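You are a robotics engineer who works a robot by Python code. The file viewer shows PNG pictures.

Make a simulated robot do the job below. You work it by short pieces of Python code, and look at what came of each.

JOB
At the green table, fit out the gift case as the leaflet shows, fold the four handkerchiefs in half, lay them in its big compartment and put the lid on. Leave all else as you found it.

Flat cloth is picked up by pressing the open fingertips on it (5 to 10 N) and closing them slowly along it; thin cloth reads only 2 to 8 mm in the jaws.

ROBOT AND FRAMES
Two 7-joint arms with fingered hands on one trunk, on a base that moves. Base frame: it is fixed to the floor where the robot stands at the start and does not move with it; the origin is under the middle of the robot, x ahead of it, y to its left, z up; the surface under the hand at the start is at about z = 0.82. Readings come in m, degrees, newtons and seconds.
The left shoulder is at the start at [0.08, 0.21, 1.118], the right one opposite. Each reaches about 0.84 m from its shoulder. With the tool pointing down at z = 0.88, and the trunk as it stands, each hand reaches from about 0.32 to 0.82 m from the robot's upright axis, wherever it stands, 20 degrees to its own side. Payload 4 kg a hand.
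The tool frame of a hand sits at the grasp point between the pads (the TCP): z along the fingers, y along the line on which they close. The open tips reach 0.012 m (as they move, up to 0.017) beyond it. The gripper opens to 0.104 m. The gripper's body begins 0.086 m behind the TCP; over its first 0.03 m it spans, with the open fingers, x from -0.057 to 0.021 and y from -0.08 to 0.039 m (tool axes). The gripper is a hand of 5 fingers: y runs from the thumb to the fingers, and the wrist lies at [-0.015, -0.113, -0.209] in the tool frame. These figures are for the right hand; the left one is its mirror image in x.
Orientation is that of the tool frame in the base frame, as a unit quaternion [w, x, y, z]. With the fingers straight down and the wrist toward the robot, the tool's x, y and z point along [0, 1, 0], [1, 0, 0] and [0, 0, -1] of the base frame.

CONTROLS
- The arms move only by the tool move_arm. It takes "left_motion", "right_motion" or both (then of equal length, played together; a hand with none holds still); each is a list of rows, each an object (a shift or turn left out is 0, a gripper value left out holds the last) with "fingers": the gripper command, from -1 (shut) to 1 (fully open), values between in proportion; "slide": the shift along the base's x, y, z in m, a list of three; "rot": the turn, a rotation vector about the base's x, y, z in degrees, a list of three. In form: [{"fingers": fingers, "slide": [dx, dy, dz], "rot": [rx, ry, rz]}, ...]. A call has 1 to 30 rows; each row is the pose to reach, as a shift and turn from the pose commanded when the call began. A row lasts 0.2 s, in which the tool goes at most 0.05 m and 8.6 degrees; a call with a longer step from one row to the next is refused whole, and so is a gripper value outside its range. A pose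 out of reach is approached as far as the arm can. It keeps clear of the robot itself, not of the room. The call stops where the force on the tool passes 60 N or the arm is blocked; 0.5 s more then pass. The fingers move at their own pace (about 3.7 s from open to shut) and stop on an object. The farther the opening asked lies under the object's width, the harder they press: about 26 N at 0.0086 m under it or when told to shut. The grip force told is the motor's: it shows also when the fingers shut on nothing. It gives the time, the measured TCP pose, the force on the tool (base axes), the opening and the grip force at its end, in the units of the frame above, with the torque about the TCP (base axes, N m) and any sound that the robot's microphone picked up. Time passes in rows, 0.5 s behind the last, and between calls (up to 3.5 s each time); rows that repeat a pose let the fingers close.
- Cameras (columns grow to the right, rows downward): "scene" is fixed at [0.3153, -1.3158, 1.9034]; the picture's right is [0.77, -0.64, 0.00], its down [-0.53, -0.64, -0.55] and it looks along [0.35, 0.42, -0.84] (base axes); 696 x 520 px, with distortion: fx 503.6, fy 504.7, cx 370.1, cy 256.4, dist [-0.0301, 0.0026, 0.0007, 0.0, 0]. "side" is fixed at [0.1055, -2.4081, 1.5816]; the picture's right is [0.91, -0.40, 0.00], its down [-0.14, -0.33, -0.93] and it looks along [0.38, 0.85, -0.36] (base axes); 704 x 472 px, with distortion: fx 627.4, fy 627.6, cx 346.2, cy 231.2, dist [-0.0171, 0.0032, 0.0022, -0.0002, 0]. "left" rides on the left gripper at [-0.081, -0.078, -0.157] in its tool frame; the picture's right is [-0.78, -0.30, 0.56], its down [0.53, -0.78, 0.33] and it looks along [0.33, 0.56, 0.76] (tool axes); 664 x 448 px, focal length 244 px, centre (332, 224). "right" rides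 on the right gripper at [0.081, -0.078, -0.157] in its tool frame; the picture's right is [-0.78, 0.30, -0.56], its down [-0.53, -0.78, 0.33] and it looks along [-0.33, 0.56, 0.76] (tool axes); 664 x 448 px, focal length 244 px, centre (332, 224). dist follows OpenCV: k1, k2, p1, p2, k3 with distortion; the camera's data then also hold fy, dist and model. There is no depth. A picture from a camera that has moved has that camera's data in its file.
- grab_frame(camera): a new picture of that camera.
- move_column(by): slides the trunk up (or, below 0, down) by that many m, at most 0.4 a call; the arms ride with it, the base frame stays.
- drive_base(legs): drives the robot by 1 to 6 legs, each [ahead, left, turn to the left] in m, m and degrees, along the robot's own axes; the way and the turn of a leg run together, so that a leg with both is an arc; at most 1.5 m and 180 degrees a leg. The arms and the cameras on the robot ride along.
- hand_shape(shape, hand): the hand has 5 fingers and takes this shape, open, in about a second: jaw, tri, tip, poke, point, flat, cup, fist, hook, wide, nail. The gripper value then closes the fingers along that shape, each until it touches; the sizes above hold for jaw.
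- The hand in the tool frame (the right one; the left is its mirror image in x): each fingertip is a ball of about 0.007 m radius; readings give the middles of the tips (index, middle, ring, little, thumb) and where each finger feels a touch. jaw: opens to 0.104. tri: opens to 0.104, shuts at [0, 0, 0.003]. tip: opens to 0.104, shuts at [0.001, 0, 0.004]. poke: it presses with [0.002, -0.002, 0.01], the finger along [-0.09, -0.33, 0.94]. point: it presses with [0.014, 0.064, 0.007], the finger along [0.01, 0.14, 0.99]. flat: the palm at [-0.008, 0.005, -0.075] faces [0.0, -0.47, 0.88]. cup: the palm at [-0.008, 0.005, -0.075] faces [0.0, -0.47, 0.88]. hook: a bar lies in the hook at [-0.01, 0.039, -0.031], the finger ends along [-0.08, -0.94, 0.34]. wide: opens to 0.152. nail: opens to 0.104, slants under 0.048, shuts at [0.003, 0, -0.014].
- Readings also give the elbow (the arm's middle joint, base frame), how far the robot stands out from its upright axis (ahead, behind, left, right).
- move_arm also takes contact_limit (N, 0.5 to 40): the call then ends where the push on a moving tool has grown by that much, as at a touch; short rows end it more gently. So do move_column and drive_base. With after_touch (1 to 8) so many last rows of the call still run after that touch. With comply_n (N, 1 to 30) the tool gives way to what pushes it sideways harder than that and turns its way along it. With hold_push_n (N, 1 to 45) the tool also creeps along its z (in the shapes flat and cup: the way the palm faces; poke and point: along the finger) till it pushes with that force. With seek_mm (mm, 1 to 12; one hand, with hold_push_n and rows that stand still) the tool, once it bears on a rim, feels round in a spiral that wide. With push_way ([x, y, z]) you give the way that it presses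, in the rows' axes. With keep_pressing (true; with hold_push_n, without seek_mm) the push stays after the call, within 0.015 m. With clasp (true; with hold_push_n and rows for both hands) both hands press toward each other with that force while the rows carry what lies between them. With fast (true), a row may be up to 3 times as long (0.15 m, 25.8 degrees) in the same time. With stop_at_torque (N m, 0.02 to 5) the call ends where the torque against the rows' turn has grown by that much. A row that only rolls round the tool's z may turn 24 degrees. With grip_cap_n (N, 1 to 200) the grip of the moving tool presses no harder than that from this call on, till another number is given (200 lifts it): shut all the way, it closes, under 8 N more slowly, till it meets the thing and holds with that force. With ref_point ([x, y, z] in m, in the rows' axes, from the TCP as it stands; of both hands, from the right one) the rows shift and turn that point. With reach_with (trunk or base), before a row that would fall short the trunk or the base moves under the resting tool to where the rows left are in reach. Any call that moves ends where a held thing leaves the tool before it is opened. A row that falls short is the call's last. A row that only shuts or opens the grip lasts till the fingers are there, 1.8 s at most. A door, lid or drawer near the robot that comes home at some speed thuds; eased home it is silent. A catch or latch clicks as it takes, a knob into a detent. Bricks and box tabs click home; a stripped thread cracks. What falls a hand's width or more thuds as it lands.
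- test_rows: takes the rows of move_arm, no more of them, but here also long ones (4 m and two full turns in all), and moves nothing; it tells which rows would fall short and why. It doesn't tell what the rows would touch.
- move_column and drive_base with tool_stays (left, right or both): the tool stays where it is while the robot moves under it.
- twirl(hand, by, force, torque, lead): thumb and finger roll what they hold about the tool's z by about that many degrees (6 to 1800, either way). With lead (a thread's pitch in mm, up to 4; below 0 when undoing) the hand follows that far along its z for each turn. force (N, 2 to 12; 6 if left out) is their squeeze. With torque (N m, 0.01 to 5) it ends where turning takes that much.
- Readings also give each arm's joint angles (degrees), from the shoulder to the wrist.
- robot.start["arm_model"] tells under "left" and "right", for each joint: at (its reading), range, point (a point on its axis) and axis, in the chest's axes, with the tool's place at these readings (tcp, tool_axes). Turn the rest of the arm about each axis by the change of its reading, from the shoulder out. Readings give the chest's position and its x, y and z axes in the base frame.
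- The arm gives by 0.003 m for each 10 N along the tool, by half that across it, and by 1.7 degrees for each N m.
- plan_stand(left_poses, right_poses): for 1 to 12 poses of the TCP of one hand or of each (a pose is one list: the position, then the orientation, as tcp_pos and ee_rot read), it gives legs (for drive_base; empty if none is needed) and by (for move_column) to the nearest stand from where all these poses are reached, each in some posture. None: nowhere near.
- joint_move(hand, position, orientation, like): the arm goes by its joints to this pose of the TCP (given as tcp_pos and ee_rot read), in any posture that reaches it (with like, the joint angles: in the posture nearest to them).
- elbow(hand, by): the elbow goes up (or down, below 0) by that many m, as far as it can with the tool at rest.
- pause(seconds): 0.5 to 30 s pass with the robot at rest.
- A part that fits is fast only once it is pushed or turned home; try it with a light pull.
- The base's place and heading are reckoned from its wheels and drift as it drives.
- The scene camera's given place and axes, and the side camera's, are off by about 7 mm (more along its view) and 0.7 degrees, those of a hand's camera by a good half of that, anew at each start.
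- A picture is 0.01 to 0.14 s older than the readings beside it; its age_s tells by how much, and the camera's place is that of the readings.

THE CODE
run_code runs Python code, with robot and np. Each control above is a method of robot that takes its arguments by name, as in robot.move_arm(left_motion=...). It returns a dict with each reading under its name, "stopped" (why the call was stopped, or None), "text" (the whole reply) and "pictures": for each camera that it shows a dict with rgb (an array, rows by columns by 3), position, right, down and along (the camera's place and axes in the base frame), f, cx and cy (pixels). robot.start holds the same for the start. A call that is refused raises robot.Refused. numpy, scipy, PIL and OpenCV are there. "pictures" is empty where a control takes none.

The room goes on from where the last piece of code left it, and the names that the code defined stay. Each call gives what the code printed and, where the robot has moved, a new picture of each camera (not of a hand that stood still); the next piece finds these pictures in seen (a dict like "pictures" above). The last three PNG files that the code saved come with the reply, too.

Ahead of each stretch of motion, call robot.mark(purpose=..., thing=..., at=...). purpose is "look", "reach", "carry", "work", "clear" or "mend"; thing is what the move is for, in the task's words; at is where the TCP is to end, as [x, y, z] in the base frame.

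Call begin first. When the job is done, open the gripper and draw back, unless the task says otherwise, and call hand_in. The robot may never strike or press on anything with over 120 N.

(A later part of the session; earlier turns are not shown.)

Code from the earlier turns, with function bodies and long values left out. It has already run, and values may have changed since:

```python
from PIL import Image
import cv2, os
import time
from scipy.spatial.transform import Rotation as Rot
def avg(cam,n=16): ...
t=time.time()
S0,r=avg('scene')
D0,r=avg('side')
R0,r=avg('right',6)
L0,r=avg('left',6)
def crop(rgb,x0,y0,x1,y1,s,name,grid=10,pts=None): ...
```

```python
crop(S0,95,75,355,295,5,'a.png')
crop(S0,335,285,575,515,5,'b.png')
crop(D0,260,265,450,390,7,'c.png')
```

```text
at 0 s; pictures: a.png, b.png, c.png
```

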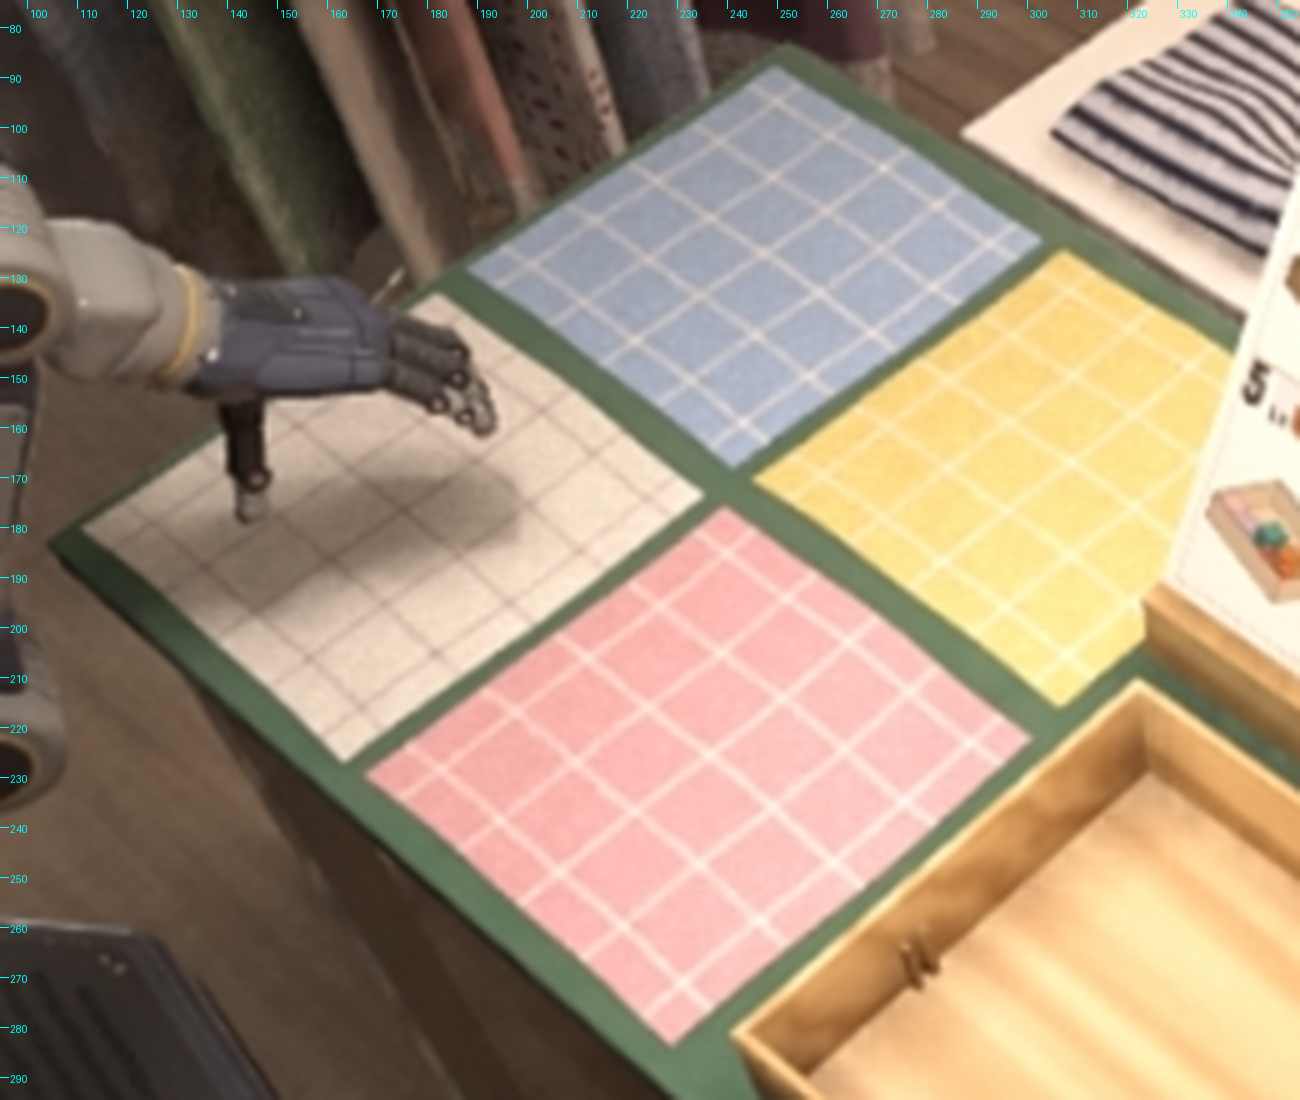

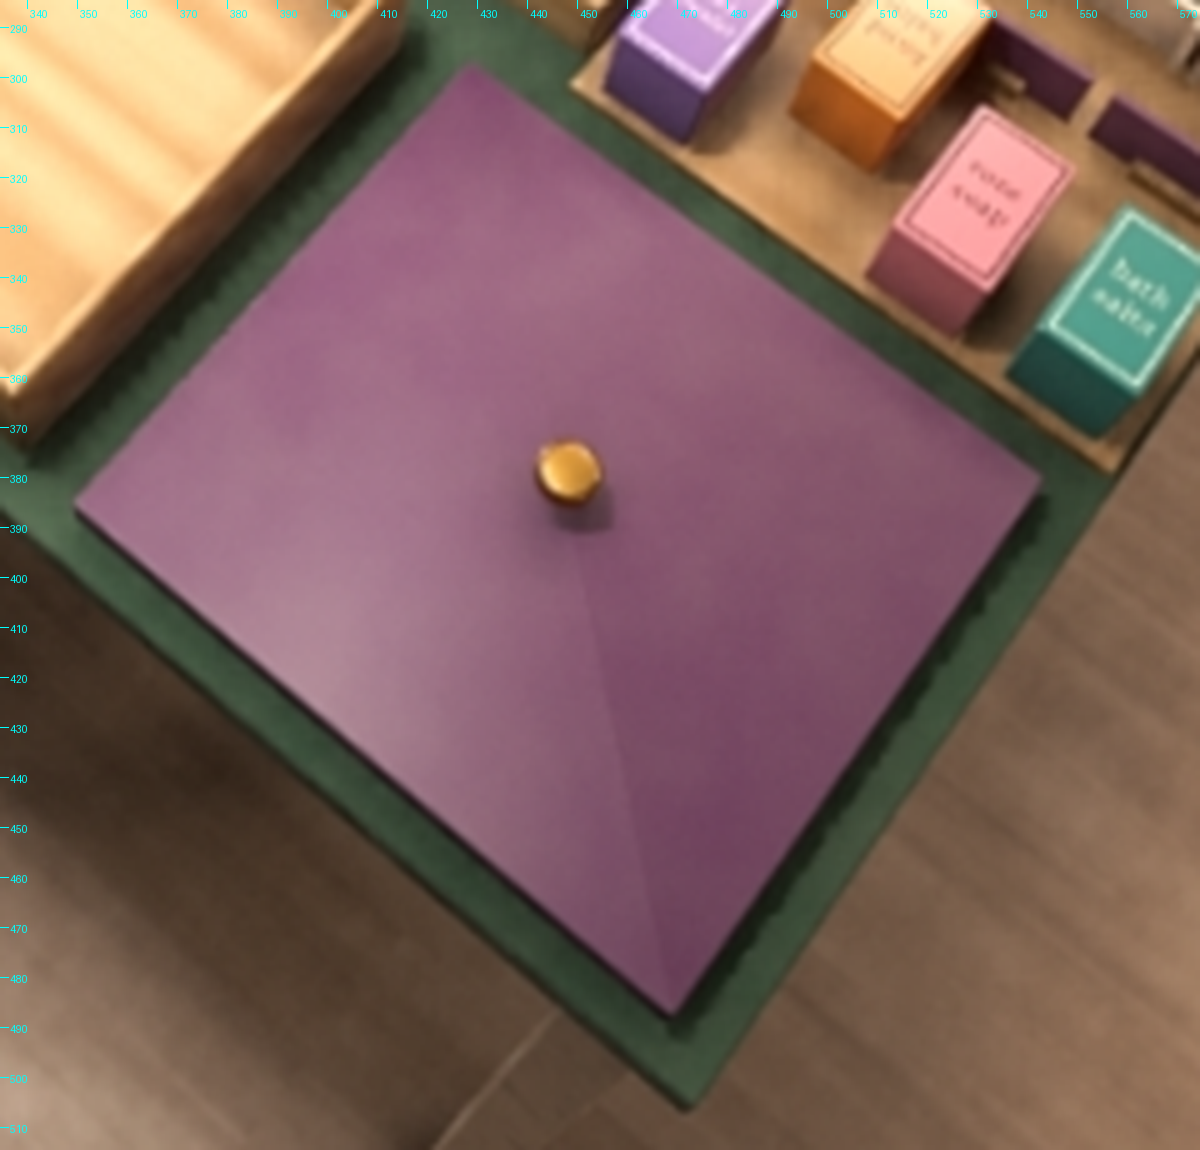

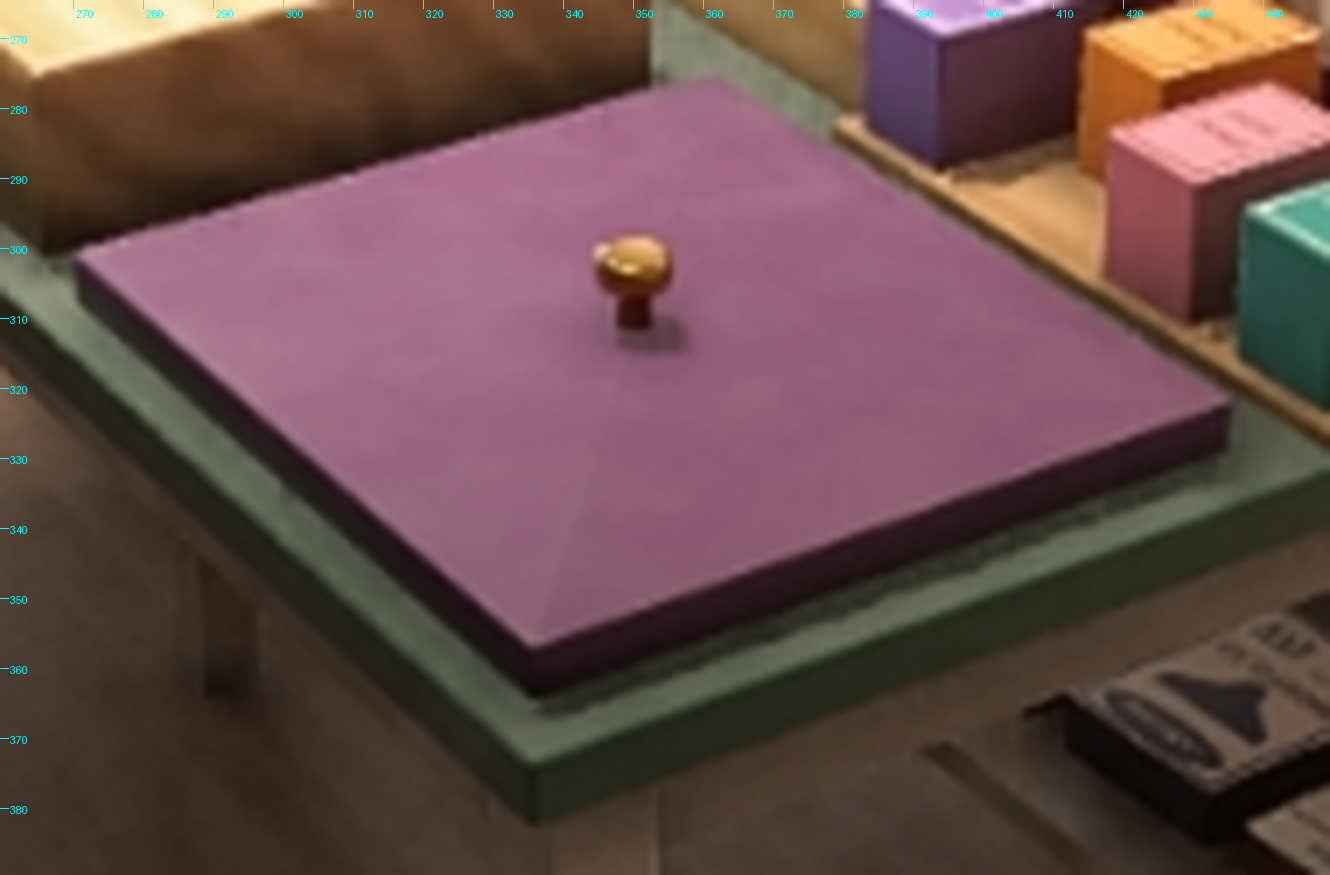

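```python
crop(R0,0,0,664,448,2,'a.png',grid=20)
crop(L0,300,0,664,448,3,'b.png',grid=20)
def cam_R(c): return np.array([c['right'],c['down'],c['along']])
def K_of(c): return np.array([[c['f'],0,c['cx']],[0,c.get('fy',c['f']),c['cy']],[0,0,1.]])
def proj(c,P):
    P=np.atleast_2d(np.array(P,float)); q=(P-c['position'])@cam_R(c).T
    x=q[:,0]/q[:,2]; y=q[:,1]/q[:,2]
    if 'dist' in c:
        k1,k2,p1,p2,k3=c['dist']; r2=x*x+y*y; f=1+k1*r2+k2*r2**2+k3*r2**3
        x,y=x*f+2*p1*x*y+p2*(r2+2*x*x), y*f+p1*(r2+2*y*y)+2*p2*x*y
    return np.stack([c['f']*x+c['cx'],c.get('fy',c['f'])*y+c['cy']],1)
def ray(c,uv):
    p=cv2.undistortPoints(np.array([[uv]],float),K_of(c),np.array(c.get('dist',np.zeros(5)),float))[0,0]
    d=cam_R(c).T@np.array([p[0],p[1],1]); return d/np.linalg.norm(d)
def onz(c,uv,z):
    d=ray(c,uv); return c['position']+d*(z-c['position'][2])/d[2]
def tri(obs):
    A=np.zeros((3,3));b=np.zeros(3)
    for c,uv in obs:
        d=ray(c,uv);M=np.eye(3)-np.outer(d,d);A+=M;b+=M@c['position']
    P=np.linalg.solve(A,b); return P,[np.round(proj(c,P)[0]-uv,1) for c,uv in obs]
np.set_printoptions(precision=4,suppress=True,linewidth=160)
def px(x0,y0,s): return lambda X,Y:(x0+X/s-.5,y0+Y/s-.5)
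sa=px(230,200,6); sb=px(440,225,7); sh=px(95,75,5); sl=px(335,285,5)
da=px(210,210,8); db=px(370,240,8); dh=px(140,170,7); dl=px(260,265,7)
OB={
'case_nl':(sa(66,490),da(77,237)),'case_fl':(sa(556,62),da(714,95)),'case_fr':(sa(1126,469),da(1144,343)),'case_nr':(sa(645,985),da(441,527)),
'lid_nl':(sl(75,502),dl(75,257)),'lid_fl':(sl(472,62),dl(712,74)),'lid_fr':(sl(1043,480),dl(1232,401)),'lid_nr':(sl(673,1016),dl(533,650)),
'knob':(sl(569,471),dl(634,265)),
'tab_nr':(sl(690,1108),dl(534,765)),'tab_nl':(sh(48,541),dh(100,285)),'tab_fl':(sh(786,40),dh(1037,112)),
'w_nl':(sh(80,527),dh(139,282)),'w_fl':(sh(437,292),dh(582,197)),'w_fr':(sh(705,494),dh(775,325)),'w_nr':(sh(344,763),dh(297,423)),
'p_nl':(sh(364,774),dh(312,428)),'p_fl':(sh(724,505),dh(785,333)),'p_nr':(sh(673,1047),dh(503,604)),
'b_nl':(sh(467,269),dh(620,191)),'b_fl':(sh(777,64),dh(1016,119)),'b_fr':(sh(1043,240),dh(1220,235)),'b_nr':(sh(733,469),dh(812,317)),
'y_nl':(sh(751,480),dh(826,324)),
'v_nl':(sb(133,464),db(112,193)),'v_fl':(sb(266,311),db(292,143)),'v_fr':(sb(382,393),db(377,189)),'v_nr':(sb(251,549),db(193,240)),
'o_nl':(sb(402,495),db(358,234)),'o_fl':(sb(532,350),db(540,186)),'o_fr':(sb(657,436),db(631,240)),'o_nr':(sb(526,589),db(446,291)),
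'k_nl':(sb(515,735),db(386,352)),'k_fl':(sb(640,565),db(571,293)),'k_fr':(sb(772,656),db(676,347)),'k_nr':(sb(647,829),db(484,411)),
't_nl':(sb(722,877),db(541,437)),'t_fl':(sb(842,703),db(727,376)),'t_fr':(sb(979,796),db(838,437)),'t_nr':(sb(860,975),db(649,504)),
'long_r':(sb(1160,574),db(1133,402)),'long_l':(sb(424,105),db(535,108)),
's1_l':(sb(323,218),db(400,150)),'s2_r':(sb(795,533),db(765,343)),'s3_l':(sb(828,553),db(790,347)),'s3_r':(sb(1068,714),db(988,459)),
'tray_nl':(sb(62,537),db(73,344)),'tray_nr':(sb(818,1080),db(650,706)),
'rib1':(sa(274,381),da(324,260)),'rib2':(sa(299,363),da(351,254)),'floor_fl':(sa(571,177),da(720,261)),
}
for k,(a,b) in OB.items():
    print(k,*tri([(S0,a),(D0,b)]))
```

```text
case_nl [ 0.4627 -0.6614  0.8892] [array([-0.6,  0.2]), array([ 0.4, -0. ])]
case_fl [ 0.7341 -0.6141  0.8905] [array([-1.2,  0.6]), array([ 0.9, -0.3])]
case_fr [ 0.7848 -0.919   0.8915] [array([-0.9,  0.5]), array([ 0.8, -0.3])]
case_nr [ 0.5121 -0.9664  0.891 ] [array([-0.9,  0.4]), array([ 0.7, -0.1])]
lid_nl [ 0.5141 -1.002   0.8324] [array([-1.1,  0.6]), array([ 1. , -0.2])]
lid_fl [ 0.7964 -0.9543  0.8339] [array([-1.1,  0.5]), array([ 0.9, -0.4])]
lid_fr [ 0.8481 -1.267   0.8324] [array([-0.8,  0.4]), array([ 0.7, -0.3])]
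lid_nr [ 0.5656 -1.315   0.8323] [array([-1.2,  0.7]), array([ 1.2, -0.4])]
knob [ 0.6811 -1.1342  0.8572] [array([-1.1,  0.6]), array([ 1. , -0.3])]
tab_nr [ 0.5528 -1.3432  0.8105] [array([-0.8,  0.4]), array([ 0.7, -0.2])]
tab_nl [ 0.3436 -0.0734  0.8118] [array([-0. , -0.1]), array([-0.1,  0. ])]
tab_fl [0.9144 0.0377 0.8084] [array([-0.5,  0.2]), array([ 0.4, -0.1])]
w_nl [ 0.3632 -0.0747  0.8112] [array([ 0.2, -0.1]), array([-0.3,  0. ])]
w_fl [ 0.6152 -0.0383  0.8153] [array([-0.1, -0. ]), array([0., 0.])]
w_fr [ 0.6563 -0.291   0.8143] [array([ 0.1, -0.1]), array([-0.2,  0. ])]
w_nr [ 0.4028 -0.3328  0.8134] [array([-0.1, -0. ]), array([-0.,  0.])]
p_nl [ 0.4076 -0.3484  0.8155] [array([-0.1, -0. ]), array([-0.,  0.])]
p_fl [ 0.6589 -0.3055  0.8144] [array([-0.3,  0.1]), array([ 0.2, -0. ])]
p_nr [ 0.4471 -0.6016  0.8144] [array([-0.6,  0.2]), array([ 0.5, -0. ])]
b_nl [ 0.6396 -0.0292  0.8131] [array([-0.3,  0. ]), array([ 0.1, -0. ])]
b_fl [0.8936 0.0145 0.813 ] [array([-0.6,  0.2]), array([ 0.4, -0.1])]
b_fr [ 0.9287 -0.2406  0.813 ] [array([-1.1,  0.6]), array([ 0.9, -0.3])]
b_nr [ 0.679  -0.2833  0.8131] [array([-0.1, -0. ]), array([ 0., -0.])]
y_nl [ 0.6824 -0.2979  0.8135] [array([-0.1, -0. ]), array([ 0., -0.])]
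v_nl [ 0.8403 -1.0025  0.8806] [array([-0.8,  0.4]), array([ 0.6, -0.3])]
v_fl [ 0.9181 -0.9893  0.8806] [array([-0.7,  0.4]), array([ 0.6, -0.3])]
v_fr [ 0.9247 -1.037   0.8809] [array([-0.6,  0.3]), array([ 0.5, -0.3])]
v_nr [ 0.8468 -1.05    0.8815] [array([-0.8,  0.4]), array([ 0.7, -0.3])]
o_nl [ 0.9    -1.0681  0.8815] [array([-0.8,  0.4]), array([ 0.6, -0.3])]
o_fl [ 0.9767 -1.0583  0.8813] [array([-0.5,  0.3]), array([ 0.4, -0.2])]
o_fr [ 0.9832 -1.1073  0.8805] [array([-0.8,  0.4]), array([ 0.6, -0.4])]
o_nr [ 0.9055 -1.1174  0.8806] [array([-0.9,  0.5]), array([ 0.8, -0.4])]
k_nl [ 0.8637 -1.15    0.8806] [array([-0.8,  0.4]), array([ 0.7, -0.3])]
k_fl [ 0.9416 -1.1357  0.8806] [array([-0.7,  0.4]), array([ 0.5, -0.3])]
k_fr [ 0.9498 -1.1849  0.8807] [array([-0.4,  0.2]), array([ 0.3, -0.2])]
k_nr [ 0.8716 -1.198   0.8799] [array([-0.9,  0.5]), array([ 0.7, -0.4])]
t_nl [ 0.8763 -1.2238  0.8817] [array([-0.8,  0.4]), array([ 0.7, -0.4])]
t_fl [ 0.9531 -1.21    0.8812] [array([-0.6,  0.3]), array([ 0.5, -0.3])]
t_fr [ 0.9618 -1.2584  0.88  ] [array([-0.6,  0.3]), array([ 0.5, -0.3])]
t_nr [ 0.8851 -1.2717  0.8794] [array([-0.9,  0.4]), array([ 0.7, -0.4])]
long_r [ 1.0852 -1.2466  0.8622] [array([-0.5,  0.3]), array([ 0.4, -0.3])]
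long_l [ 1.0371 -0.9592  0.8621] [array([-0.7,  0.4]), array([ 0.5, -0.3])]
s1_l [ 0.9745 -0.9687  0.8599] [array([-0.6,  0.3]), array([ 0.5, -0.3])]
s2_r [ 1.0042 -1.1577  0.8599] [array([-0.6,  0.3]), array([ 0.5, -0.3])]
s3_l [ 1.0048 -1.1703  0.8636] [array([-0.4,  0.2]), array([ 0.3, -0.2])]
s3_r [ 1.0203 -1.2581  0.8603] [array([-0.6,  0.3]), array([ 0.4, -0.3])]
tray_nl [ 0.8333 -0.9882  0.818 ] [array([-0.6,  0.3]), array([ 0.5, -0.2])]
tray_nr [ 0.8823 -1.2829  0.8163] [array([-0.7,  0.3]), array([ 0.6, -0.3])]
rib1 [ 0.5591 -0.6536  0.8616] [array([-0.8,  0.3]), array([ 0.6, -0.1])]
rib2 [ 0.5709 -0.6531  0.8622] [array([-1.1,  0.5]), array([ 0.9, -0.2])]
floor_fl [ 0.7301 -0.6235  0.8223] [array([-0.7,  0.3]), array([ 0.5, -0.2])]
at 0 s; pictures: a.png, b.png
```

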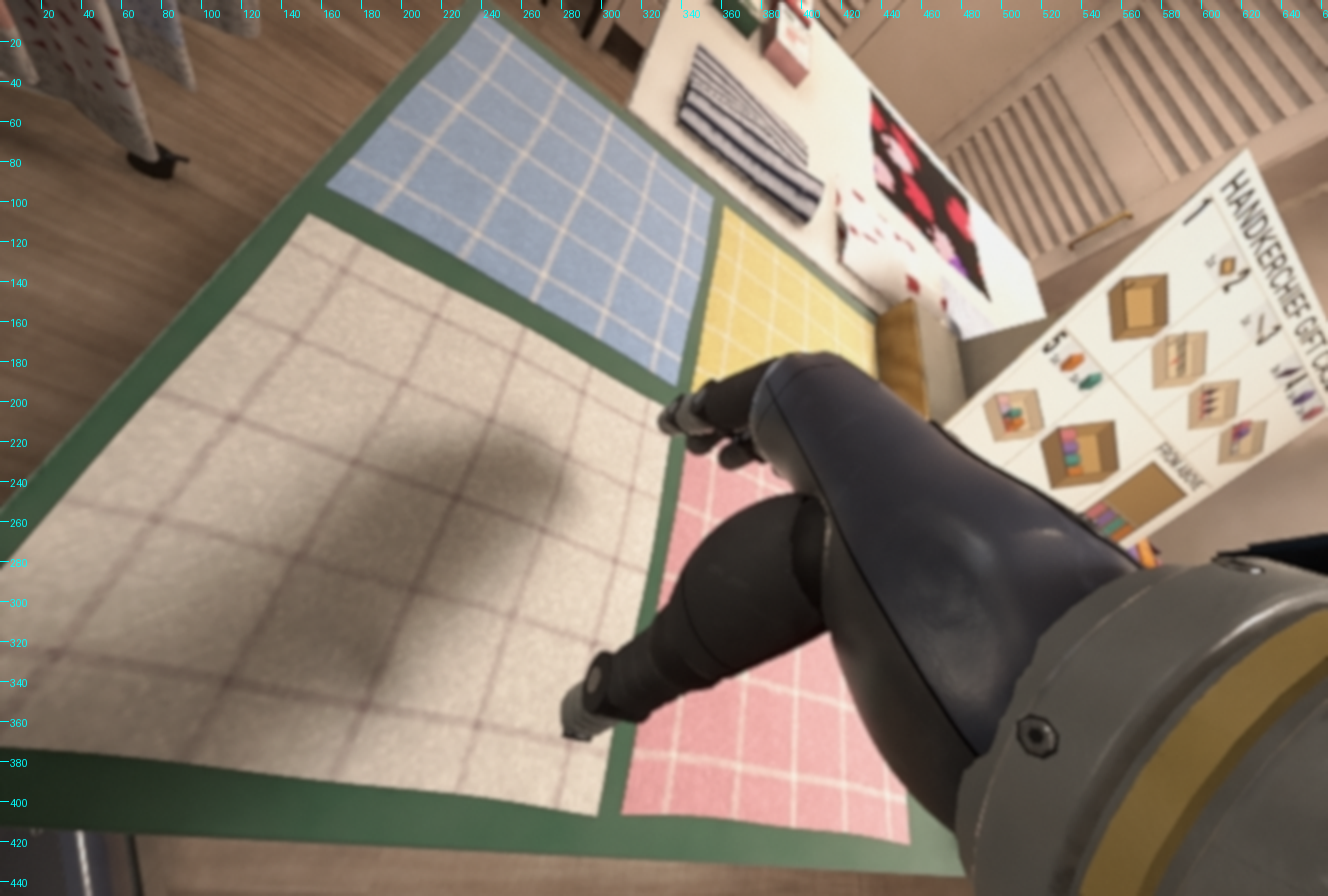

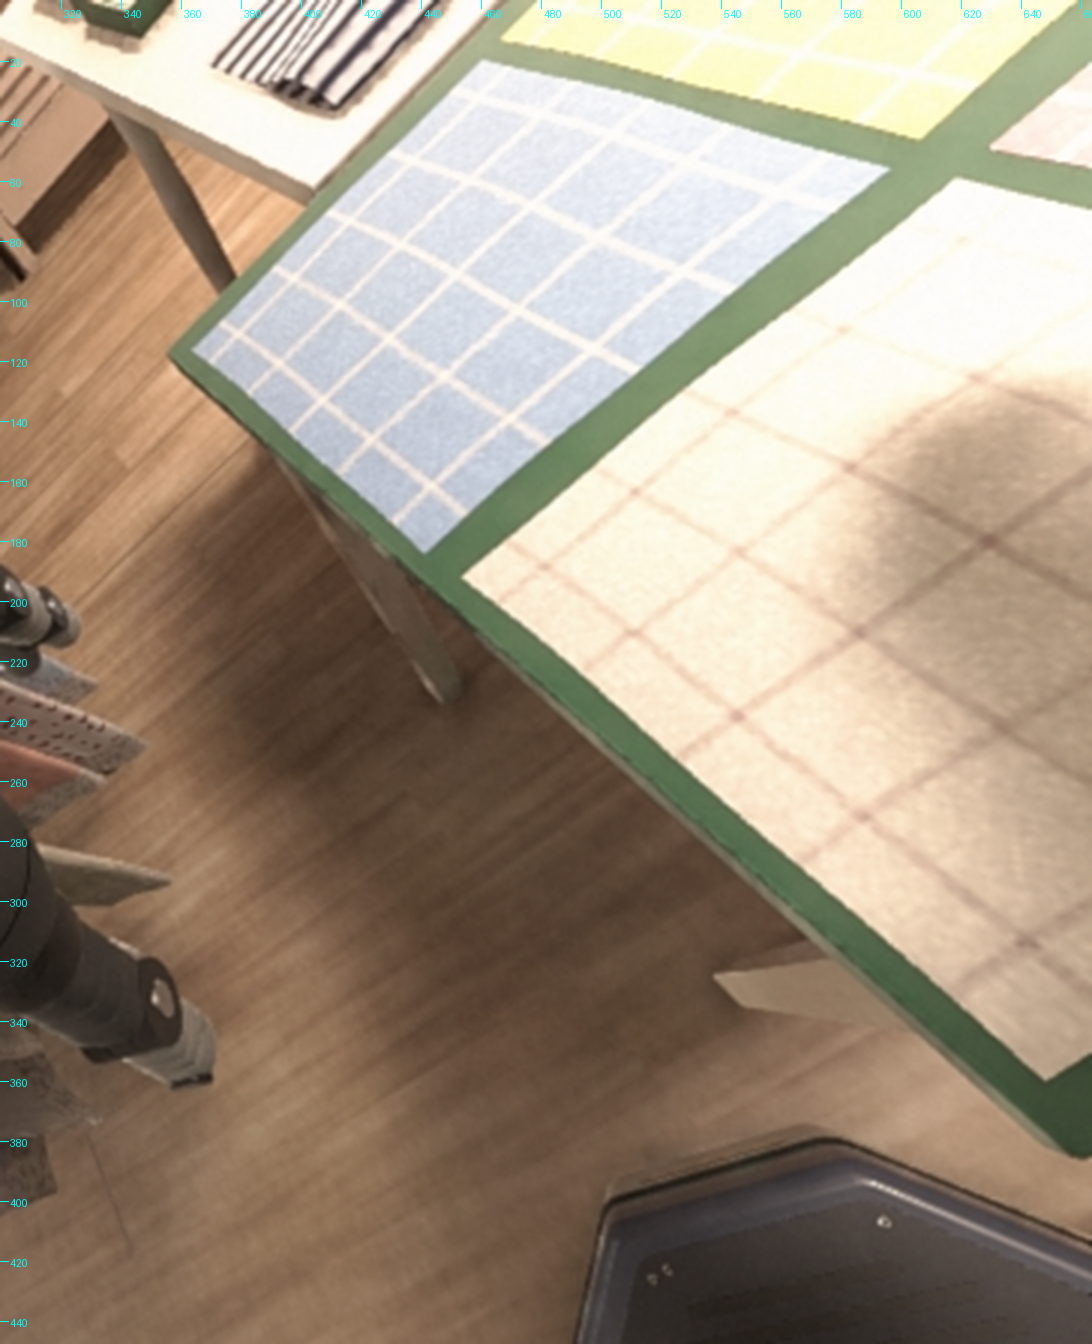

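```python
from scipy.optimize import least_squares
ra=px(0,0,2); la=px(300,0,3); sc=px(320,80,6)
OBS={k:{'scene':a,'side':b} for k,(a,b) in OB.items()}
for k,v in {'w_fl':(309,213),'w_nr':(598,816),'p_nl':(621,815),'p_nr':(910,845),'b_nl':(326,186),'b_fl':(483,10),'b_fr':(714,199),'b_nr':(677,387)}.items(): OBS[k]['right']=ra(*v)
for k,v in {'w_fl':(461,577),'w_nl':(1046,1081),'w_fr':(955,177),'p_fl':(989,148),'b_nl':(425,553),'b_fl':(191,350),'b_fr':(484,59),'b_nr':(891,170),'y_nl':(921,140),'tab_fl':(167,354)}.items(): OBS[k]['left']=la(*v)
OBS['y_fl']={'scene':sh(1063,249),'left':la(499,41),'right':ra(724,206)}
OBS['leaf_tl']={'scene':(362.4,81.5),'side':(348.7,136.3),'right':ra(1248,149)}
OBS['leaf_tr']={'scene':sc(1190,535),'side':(432.5,164)}
OBS['leaf_br']={'scene':sb(120,390),'side':db(130,180)}
OBS['stand_fr']={'scene':sb(446,42),'side':db(583,83)}
OBS['stand_nl']={'scene':sh(1143,600),'side':da(778,102)}
C0={'scene':S0,'side':D0,'right':R0,'left':L0}
def adj(c,p):
    d=dict(c); Rm=Rot.from_rotvec(p[3:]).as_matrix(); d['position']=c['position']+p[:3]
    for k in('right','down','along'): d[k]=Rm@c[k]
    return d
names=list(OBS); X0=np.array([tri([(C0[c],uv) for c,uv in OBS[k].items()])[0] for k in names])
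groups=[[k for k in names if k[:2] in('w_','p_','b_','y_')],[k for k in names if k.startswith('case')],[k for k in names if k.startswith('lid')],[k for k in names if k[:2] in('v_','o_','k_','t_')],['tab_nr','tab_nl','tab_fl']]
def res(x):
    cs={c:adj(C0[c],x[6*i:6*i+6]) for i,c in enumerate(C0)}; X=x[24:].reshape(-1,3); r=[]
    for i,c in enumerate(C0):
        s=1 if i<2 else .57
        r+=list(x[6*i:6*i+3]/(0.005*s))+list(x[6*i+3:6*i+6]/(np.radians(.45)*s))
    for k,P in zip(names,X):
        for c,uv in OBS[k].items(): r+=list((proj(cs[c],P)[0]-uv)/0.4)
    for g in groups:
        z=np.array([X[names.index(k),2] for k in g]); r+=list((z-z.mean())/0.0007)
    return np.array(r)
sol=least_squares(res,np.r_[np.zeros(24),X0.ravel()],loss='soft_l1')
for i,c in enumerate(C0): print(c,sol.x[6*i:6*i+3],np.degrees(sol.x[6*i+3:6*i+6]))
CA={c:adj(C0[c],sol.x[6*i:6*i+6]) for i,c in enumerate(C0)}
PT=dict(zip(names,sol.x[24:].reshape(-1,3)))
e=PT['tab_nl']-PT['tab_nr']; TH=np.arctan2(-e[0],e[1]); print(np.degrees(TH), np.sqrt(np.mean(sol.fun**2)))
U=np.array([np.cos(TH),np.sin(TH),0]);V=np.array([-np.sin(TH),np.cos(TH),0]);Z=np.array([0,0,1.]);O=PT['tab_nl']*[1,1,0]
def T(P): P=np.array(P)-O; return np.array([P@U,P@V,P[...,2]]).T
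def W(t): t=np.array(t,float); return O+t@np.array([U,V,Z])
for k in names: print(k,PT[k],T(PT[k]))
```

```text
scene [-0.0056  0.0021  0.0008] [-0.6634  0.275  -0.1588]
side [0.0008 0.0002 0.0029] [-0.1529  0.1294  0.1013]
right [ 0.0051 -0.0033 -0.0006] [-0.0942 -0.3184  0.0116]
left [-0.0018  0.0017 -0.0005] [0.0297 0.419  0.0953]
9.415618282599583 0.4631427806676997
case_nl [ 0.4536 -0.6802  0.8946] [ 0.0225 -0.5855  0.8946]
case_fl [ 0.7224 -0.6345  0.8947] [ 0.2951 -0.5843  0.8947]
case_fr [ 0.7732 -0.9338  0.8949] [ 0.2963 -0.888   0.8949]
case_nr [ 0.5031 -0.9797  0.8948] [ 0.0223 -0.889   0.8948]
lid_nl [ 0.5048 -1.0162  0.8381] [ 0.018  -0.9253  0.8381]
lid_fl [ 0.7844 -0.9695  0.8383] [ 0.3015 -0.925   0.8383]
lid_fr [ 0.8355 -1.2796  0.8382] [ 0.3011 -1.2392  0.8382]
lid_nr [ 0.5559 -1.3265  0.8383] [ 0.0177 -1.2398  0.8383]
knob [ 0.6705 -1.1471  0.8621] [ 0.1601 -1.0815  0.8621]
tab_nr [ 0.5427 -1.355   0.8178] [ 0.     -1.2657  0.8178]
tab_nl [ 0.3356 -0.1063  0.818 ] [0.    0.    0.818]
tab_fl [ 0.8925 -0.0105  0.8181] [0.5651 0.0034 0.8181]
w_nl [ 0.3544 -0.1116  0.8201] [ 0.0177 -0.0083  0.8201]
w_fl [ 0.6033 -0.0722  0.8203] [ 0.2696 -0.0101  0.8203]
w_fr [ 0.6433 -0.3196  0.8201] [ 0.2686 -0.2608  0.8201]
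w_nr [ 0.3942 -0.3599  0.8201] [ 0.0163 -0.2598  0.8201]
p_nl [ 0.3979 -0.3729  0.8202] [ 0.0178 -0.2732  0.8202]
p_fl [ 0.6462 -0.3341  0.8202] [ 0.2691 -0.2755  0.8202]
p_nr [ 0.4382 -0.6212  0.8198] [ 0.0169 -0.5248  0.8198]
b_nl [ 0.6263 -0.066   0.8199] [ 0.2933 -0.0078  0.8199]
b_fl [ 0.8753 -0.0268  0.82  ] [ 0.5454 -0.0099  0.82  ]
b_fr [ 0.912  -0.2743  0.8202] [ 0.5411 -0.2601  0.8202]
b_nr [ 0.6654 -0.3129  0.8198] [ 0.2915 -0.2578  0.8198]
y_nl [ 0.669  -0.3274  0.82  ] [ 0.2927 -0.2726  0.82  ]
v_nl [ 0.8277 -1.0171  0.8851] [ 0.3364 -0.979   0.8851]
v_fl [ 0.9044 -1.0044  0.8851] [ 0.4142 -0.979   0.8851]
v_fr [ 0.9113 -1.0514  0.8852] [ 0.4133 -1.0265  0.8852]
v_nr [ 0.8347 -1.0637  0.8853] [ 0.3357 -1.0261  0.8853]
o_nl [ 0.8873 -1.0817  0.8853] [ 0.3847 -1.0525  0.8853]
o_fl [ 0.9629 -1.0724  0.8852] [ 0.4607 -1.0557  0.8852]
o_fr [ 0.9692 -1.1212  0.8851] [ 0.459  -1.1049  0.8851]
o_nr [ 0.8925 -1.131   0.8851] [ 0.3818 -1.102   0.8851]
k_nl [ 0.8513 -1.163   0.8852] [ 0.3358 -1.1268  0.8852]
k_fl [ 0.9282 -1.1491  0.8851] [ 0.414  -1.1257  0.8851]
k_fr [ 0.9363 -1.1978  0.8852] [ 0.414  -1.1751  0.8852]
k_nr [ 0.8589 -1.2108  0.885 ] [ 0.3355 -1.1752  0.885 ]
t_nl [ 0.8643 -1.2359  0.8854] [ 0.3368 -1.2009  0.8854]
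t_fl [ 0.94   -1.2226  0.8853] [ 0.4136 -1.2001  0.8853]
t_fr [ 0.9482 -1.2708  0.8851] [ 0.4137 -1.2491  0.8851]
t_nr [ 0.8723 -1.2839  0.885 ] [ 0.3367 -1.2496  0.885 ]
long_r [ 1.0699 -1.2596  0.8673] [ 0.5357 -1.2579  0.8673]
long_l [ 1.0219 -0.9751  0.8664] [ 0.5349 -0.9694  0.8664]
s1_l [ 0.9601 -0.9843  0.8642] [ 0.4724 -0.9684  0.8642]
s2_r [ 0.9899 -1.1713  0.8647] [ 0.4712 -1.1577  0.8647]
s3_l [ 0.9904 -1.1837  0.8684] [ 0.4697 -1.17    0.8684]
s3_r [ 1.0059 -1.2708  0.8655] [ 0.4707 -1.2585  0.8655]
tray_nl [ 0.8203 -1.0036  0.8232] [ 0.3314 -0.9645  0.8232]
tray_nr [ 0.8691 -1.2956  0.8224] [ 0.3317 -1.2606  0.8224]
rib1 [ 0.5491 -0.6727  0.8663] [ 0.1179 -0.5937  0.8663]
rib2 [ 0.5612 -0.6721  0.8667] [ 0.1299 -0.5951  0.8667]
floor_fl [ 0.7174 -0.6445  0.8276] [ 0.2886 -0.5934  0.8276]
y_fl [ 0.9174 -0.2877  0.8197] [ 0.5443 -0.2741  0.8197]
leaf_tl [ 0.9273 -0.551   1.1334] [ 0.5109 -0.5355  1.1334]
leaf_tr [ 0.9994 -0.966   1.1334] [ 0.5141 -0.9568  1.1334]
leaf_br [ 0.8488 -0.9914  0.8757] [ 0.3615 -0.9571  0.8757]
stand_fr [ 1.05   -0.9613  0.8658] [ 0.5648 -0.9604  0.8658]
stand_nl [ 0.7688 -0.574   0.8637] [ 0.3508 -0.5323  0.8637]
at 0 s; pictures: none, as the robot has not moved
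```

```python
st=robot.start
def qR(q): return Rot.from_quat([q[1],q[2],q[3],q[0]]).as_matrix()
def Rq(R): q=Rot.from_matrix(R).as_quat(); return [float(q[3]),float(q[0]),float(q[1]),float(q[2])]
def tips(r,h): return np.array(r[h+'_tcp_pos'])+np.array(r[h+'_fingertips'])@qR(r[h+'_ee_rot']).T
pts=np.vstack([tips(st,'right'),tips(st,'left'),R0['position'],L0['position'],st['right_elbow'],st['left_elbow'],[[0,0,0],[0,0,1.118],[0,0,.3]]])
crop(CA['scene'],0,0,220,260,5,'a.png',pts=proj(CA['scene'],pts))
crop(CA['side'],0,20,240,240,5,'b.png',pts=proj(CA['side'],pts))
AM=st['arm_model']
def fk(h,q,full=False):
    m=AM[h]; R=np.eye(3); t=np.zeros(3); P=[];A=[]
    for i in range(7):
        p=R@np.array(m['point'][i])+t; a=R@np.array(m['axis'][i]); a/=np.linalg.norm(a); P.append(p);A.append(a)
        Ri=Rot.from_rotvec(a*np.radians(q[i]-m['at'][i])).as_matrix()
        R=Ri@R; t=Ri@(t-p)+p
    tcp=R@np.array(m['tcp'])+t; Rt=R@np.array(m['tool_axes']).T
    return (tcp,Rt,np.array(P),np.array(A)) if full else (tcp,Rt)
for h in('left','right'):
    tcp,Rt,P,A=fk(h,AM[h]['at'],True); print(np.linalg.norm(P[3]-P[1]),np.linalg.norm(P[5]-P[3]),(P-tcp)@Rt)
    print(fk(h,[0,0,0,0,0,0,0],True))
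```

```text
0.3006457217390595 0.30070500494670854 [[ 0.1571 -0.4106 -0.1505]
 [ 0.1572 -0.4106 -0.0805]
 [ 0.0973 -0.3545 -0.0435]
 [-0.0429 -0.2352  0.0596]
 [-0.0155 -0.206  -0.03  ]
 [ 0.015  -0.1135 -0.2092]
 [ 0.015  -0.0714 -0.1533]]
(array([ 0.044 ,  0.1953, -0.8354]), array([[ 0.0001,  0.8002, -0.5998],
       [ 1.    , -0.0006, -0.0007],
       [-0.0009, -0.5998, -0.8002]]), array([[ 0.0769,  0.2111,  0.0701],
       [ 0.0771,  0.211 ,  0.0001],
       [ 0.0774,  0.211 , -0.0899],
       [ 0.0579,  0.2107, -0.2999],
       [ 0.0781,  0.2107, -0.396 ],
       [ 0.0787,  0.2105, -0.5999],
       [ 0.0789,  0.2105, -0.6699]]), array([[-0.0026,  0.0009,  1.    ],
       [ 0.0001, -1.    ,  0.0009],
       [-0.0027,  0.0009,  1.    ],
       [ 0.0001, -1.    ,  0.001 ],
       [-0.0027,  0.001 ,  1.    ],
       [-0.    , -1.    ,  0.0009],
       [-0.0026,  0.0009,  1.    ]]))
0.300648815065019 0.30072239690452063 [[ 0.0701 -0.4008 -0.2531]
 [ 0.07   -0.4009 -0.1831]
 [ 0.0586 -0.3454 -0.1131]
 [ 0.037  -0.2308  0.0626]
 [ 0.0233 -0.2048 -0.031 ]
 [-0.015  -0.1134 -0.2093]
 [-0.015  -0.0713 -0.1533]]
(array([ 0.0439, -0.1947, -0.8351]), array([[-0.    ,  0.8002, -0.5997],
       [ 1.    , -0.0005, -0.0007],
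       [-0.0008, -0.5997, -0.8002]]), array([[ 0.0769, -0.2089,  0.0705],
       [ 0.0771, -0.209 ,  0.0005],
       [ 0.0773, -0.2091, -0.0895],
       [ 0.0579, -0.2093, -0.2995],
       [ 0.0781, -0.2093, -0.3955],
       [ 0.0786, -0.2095, -0.5995],
       [ 0.0788, -0.2096, -0.6696]]), array([[ 0.0026, -0.0009, -1.    ],
       [ 0.0001, -1.    ,  0.0009],
       [ 0.0026, -0.001 , -1.    ],
       [ 0.0001, -1.    ,  0.001 ],
       [ 0.0025, -0.0009, -1.    ],
       [ 0.    , -1.    ,  0.0009],
       [ 0.0026, -0.0008, -1.    ]]))
at 0 s; pictures: a.png, b.png
```

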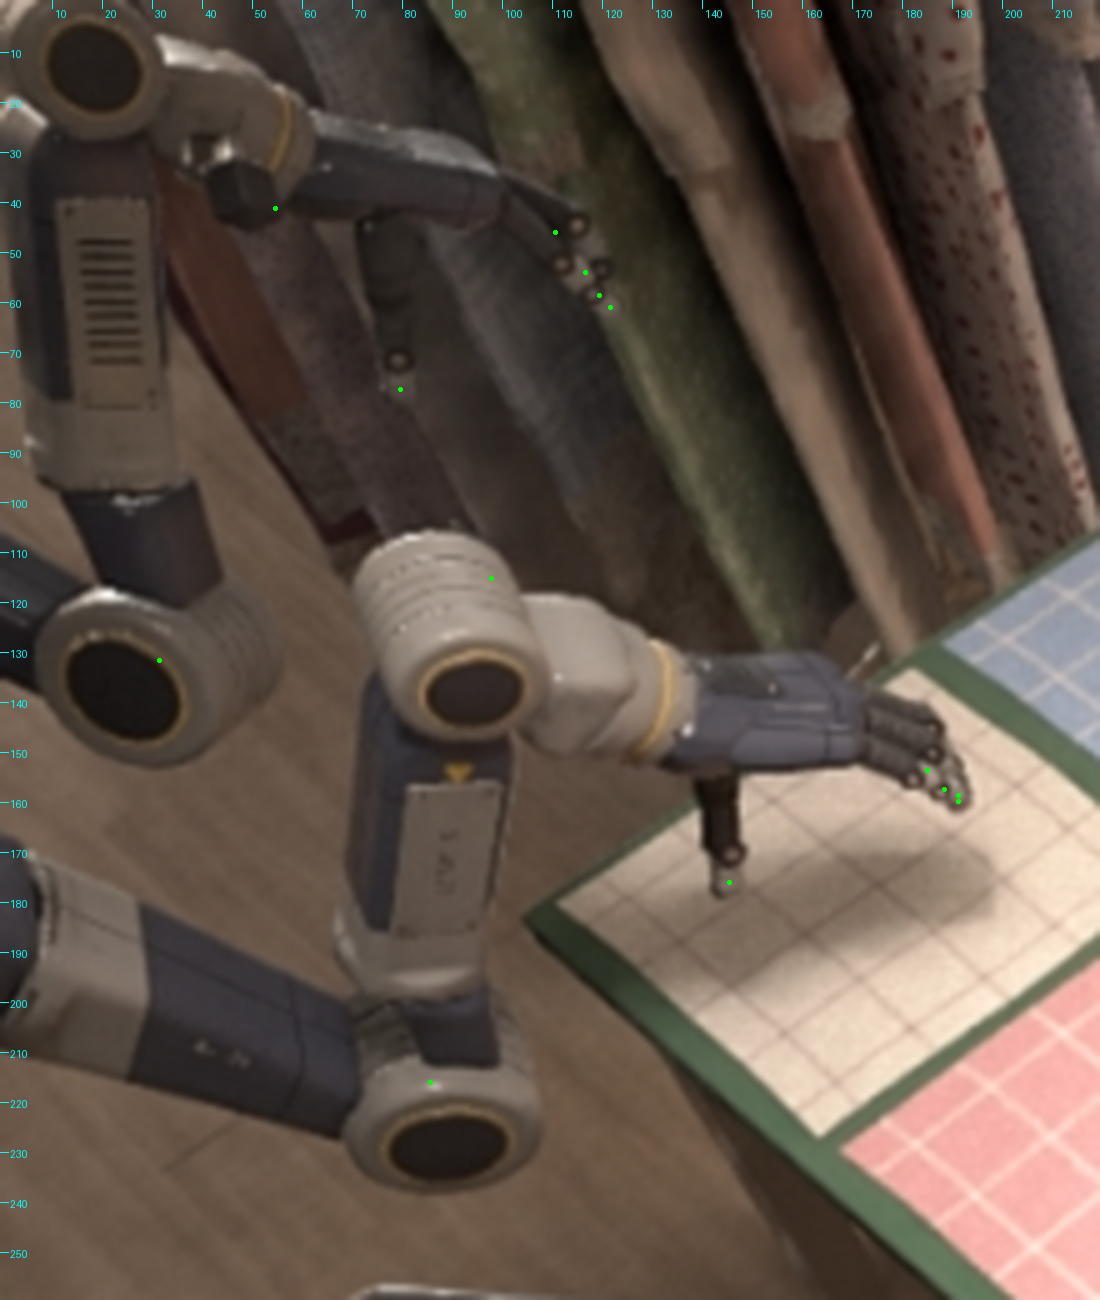

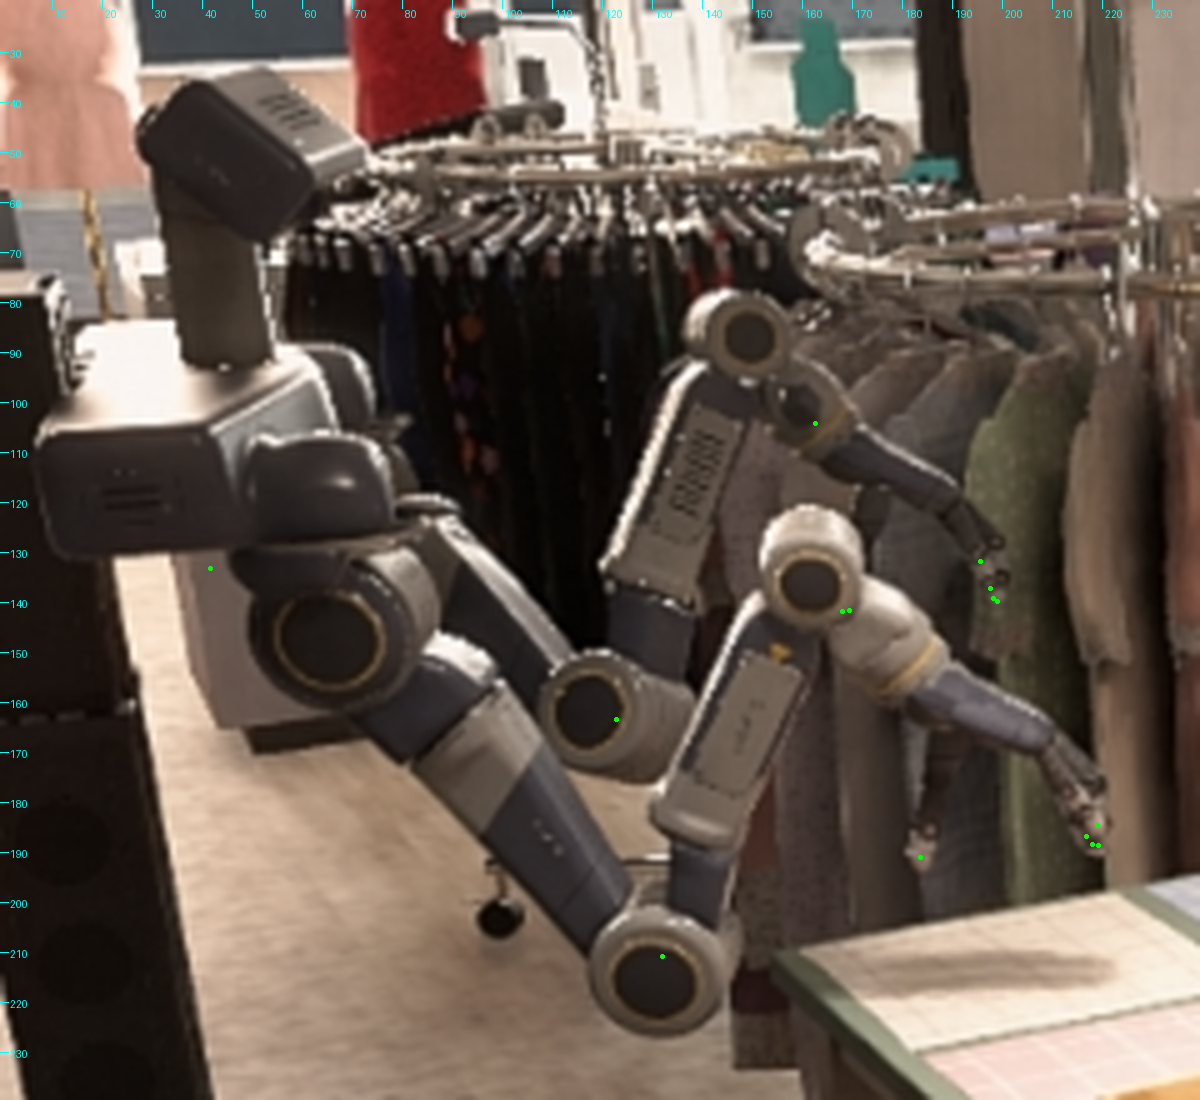

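```python
RD=np.array([[0,1,0],[1,0,0],[0,0,-1.]])
def Rz(a): return Rot.from_euler('z',a,degrees=True).as_matrix()
def Rt_(yaw,pitch=0,roll=0):  # tool orientation in TABLE axes
    return Rz(yaw)@RD@Rot.from_euler('xy',[pitch,roll],degrees=True).as_matrix()
RT=np.array([U,V,Z]).T
def ik(h,p,R,q0,elb=None,it=60):
    q=np.array(q0,float); rg=np.array(AM[h]['range'])
    for i in range(it):
        t,Rr,P,A=fk(h,q,True); e=np.r_[p-t,0.3*Rot.from_matrix(R@Rr.T).as_rotvec()]
        J=np.vstack([np.cross(A,t-P).T,0.3*A.T])
        Jp=J.T@np.linalg.inv(J@J.T+1e-4*np.eye(6))
        mid=rg.mean(1); half=(rg[:,1]-rg[:,0])/2; g=-((q-mid)/half)**5*0.3
        dq=Jp@e+((np.eye(7)-Jp@J)@g if i<it-10 else 0)
        dq*=min(1,0.3/np.abs(dq).max()); q=np.clip(q+np.degrees(dq),rg[:,0],rg[:,1])
    return q,np.linalg.norm(e),P
poses=[('long',(0.535,-1.135,0.855),0),('long_up',(0.535,-1.15,0.97),0),('slot',(0.124,-0.757,0.86),0),('s1',(0.471,-1.015,0.855),0),('s3',(0.471,-1.214,0.855),0),
('c1',(0.07,-0.665,0.86),90),('c3',(0.07,-0.81,0.86),90),('violet',(0.375,-1.003,0.875),90),('teal',(0.375,-1.225,0.875),90),('cell1',(0.07,-0.628,0.88),90),('cell4',(0.07,-0.846,0.88),90),('knob',(0.16,-1.08,0.86),0)]
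def evalstand(u,v,hd,dz,show=True):
    Rb=Rz(hd); q=AM['right']['at']
    for n,p,y in poses:
        pc=Rb.T@(np.array(p)-[u,v,1.118+dz]); q,e,P=ik('right',pc,Rb.T@Rt_(y),q)
        el=Rb@P[3]+[u,v,1.118+dz]
        if show: print(n,np.round(q),round(e,4),'elbow',el.round(2),'wrist in chest',P[5].round(2))
for s in [(-0.25,-0.96,30,0.15),(-0.22,-0.94,20,0.15)]:
    print(s); evalstand(*s)
```

```text
(-0.25, -0.96, 30, 0.15)
long [ 29.  47.  15.  44.  -4. -53. -12.] 0.0 elbow [ 0.13 -1.1   1.05] wrist in chest [ 0.49 -0.5  -0.2 ]
long_up [ 29.  53.  16.  56.  -5. -71. -14.] 0.0 elbow [ 0.15 -1.09  1.07] wrist in chest [ 0.48 -0.51 -0.09]
slot [-47.  15.   2.  90. -36. -93.  69.] 0.0 elbow [-0.07 -1.05  0.97] wrist in chest [ 0.32  0.03 -0.2 ]
s1 [  3.  36.  31.  64. -17. -59.  -1.] 0.0 elbow [ 0.06 -1.02  1.02] wrist in chest [ 0.49 -0.36 -0.2 ]
s3 [ 27.  39.  36.  61.  -3. -61. -32.] 0.0 elbow [ 0.1  -1.08  1.03] wrist in chest [ 0.39 -0.54 -0.2 ]
c1 [-31.  19.  -4.  85.  17. -70. -27.] 0.0 elbow [-0.04 -1.04  0.98] wrist in chest [ 0.38 -0.01 -0.2 ]
c3 [-22.  -4.   4. 109.  25. -77. -41.] 0.0 elbow [-0.1  -1.13  0.97] wrist in chest [ 0.31 -0.14 -0.2 ]
violet [ 39.  40. -14.  59.  46. -94. -83.] 0.0 elbow [ 0.1  -1.14  1.03] wrist in chest [ 0.48 -0.46 -0.18]
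teal [  72.   58.  -51.   37.   77.  -94. -105.] 0.0 elbow [ 0.1  -1.28  1.1 ] wrist in chest [ 0.37 -0.65 -0.18]
cell1 [  3.  39. -64.  80.  36. -61.  -1.] 0.0 elbow [ 0.09 -1.04  1.03] wrist in chest [ 0.4   0.02 -0.18]
cell4 [ 35. -11. -41. 116.  23. -87. -53.] 0.0 elbow [-0.15 -1.11  0.98] wrist in chest [ 0.29 -0.17 -0.18]
knob [ 44. -32. -10. 126.  -1. -58.  -7.] 0.0 elbow [-0.25 -1.06  1.02] wrist in chest [ 0.19 -0.27 -0.2 ]
(-0.22, -0.94, 20, 0.15)
long [ 20.  45.  10.  45.  -2. -53. -10.] 0.0 elbow [ 0.12 -1.11  1.04] wrist in chest [ 0.53 -0.42 -0.2 ]
long_up [ 21.  52.  11.  57.  -2. -72. -11.] 0.0 elbow [ 0.15 -1.11  1.07] wrist in chest [ 0.53 -0.43 -0.09]
slot [-52.  16.  -5.  89. -34. -94.  71.] 0.0 elbow [-0.05 -1.05  0.97] wrist in chest [ 0.27  0.08 -0.2 ]
s1 [ -4.  34.  24.  65. -15. -60.   3.] 0.0 elbow [ 0.06 -1.04  1.01] wrist in chest [ 0.51 -0.28 -0.2 ]
s3 [ 19.  37.  30.  62.  -1. -62. -29.] 0.0 elbow [ 0.09 -1.1   1.02] wrist in chest [ 0.44 -0.47 -0.2 ]
c1 [-34.  20. -13.  84.  19. -69. -23.] 0.0 elbow [-0.02 -1.04  0.98] wrist in chest [ 0.34  0.05 -0.2 ]
c3 [-23.  -3.  -6. 109.  24. -77. -41.] 0.0 elbow [-0.1  -1.14  0.97] wrist in chest [ 0.29 -0.09 -0.2 ]
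violet [ 34.  40. -25.  59.  53. -91. -80.] 0.0 elbow [ 0.1  -1.16  1.03] wrist in chest [ 0.51 -0.37 -0.18]
teal [  64.   59.  -60.   40.   85.  -91. -102.] 0.0 elbow [ 0.09 -1.3   1.11] wrist in chest [ 0.44 -0.58 -0.18]
cell1 [ -8.  41. -64.  78.  36. -60.   1.] 0.0 elbow [ 0.1  -1.04  1.04] wrist in chest [ 0.35  0.08 -0.18]
cell4 [  60.   42. -115.  116.   41.  -58.   -6.] 0.0 elbow [ 0.07 -1.26  1.05] wrist in chest [ 0.28 -0.12 -0.18]
knob [  85.   69. -146.  126.   -5.  -68.  102.] 0.0 elbow [ 0.04 -1.37  1.18] wrist in chest [ 0.2  -0.24 -0.2 ]
at 0 s; pictures: none, as the robot has not moved
```

```python
sc_=CA['scene']; sd_=CA['side']
print('floor things',T(onz(sc_,(30,519),0)),T(onz(sc_,(0,480),0)),T(onz(sc_,(0,500),0.5)))
print('leg nl foot',T(onz(sd_,(187,400),0)),T(onz(sc_,(203,314),0)))
for u in (0.02,0.04,0.06): print(u,proj(sd_,W([u,-1.2657+u,0.6])),proj(sd_,W([u,-1.2657+u+0.045,0.6])),proj(sd_,W([u+.045,-1.2657+u,0.6])))
# poses moved so that the candidate stand maps onto the present one
def remap(p,Rtab,stand):
    u,v,hd,dz=stand; Rb=Rz(hd); pc=Rb.T@(np.array(p)-[u,v,dz]); return list(map(float,pc+[0,0.005,0]))+Rq(Rb.T@Rtab)
print(robot.plan_stand(right_poses=[remap(p,Rt_(y),(-0.25,-0.96,30,0.15)) for n,p,y in poses]))
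print(robot.plan_stand(right_poses=[list(map(float,W(p)))+Rq(RT@Rt_(y)) for n,p,y in poses]))
```

```text
floor things [-0.8578 -0.2103  0.    ] [-0.8646 -0.0155  0.    ] [-0.7203 -0.3681  0.5   ]
leg nl foot [ 0.0284 -0.0588  0.    ] [ 0.0309 -0.0523  0.    ]
0.02 [[338.6956 447.3219]] [[328.4429 436.4394]] [[354.9249 440.1381]]
0.04 [[341.309 439.269]] [[331.1706 428.7592]] [[357.2188 432.3312]]
0.06 [[343.8325 431.4922]] [[333.8066 421.3364]] [[359.435  424.7881]]
{'stopped': None, 'text': 'legs: [[0.0, -0.075, 0.0], [0.0, 0.0, 30.0]]\nby: 0.0', 'legs': [[0.0, -0.075, 0.0], [0.0, 0.0, 30.0]], 'by': 0.0, 'pictures': {}}
{'stopped': None, 'text': 'legs: [[0.45, -0.975, 0.0]]\nby: 0.2', 'legs': [[0.45, -0.975, 0.0]], 'by': 0.2, 'pictures': {}}
at 0 s; pictures: scene, side
```

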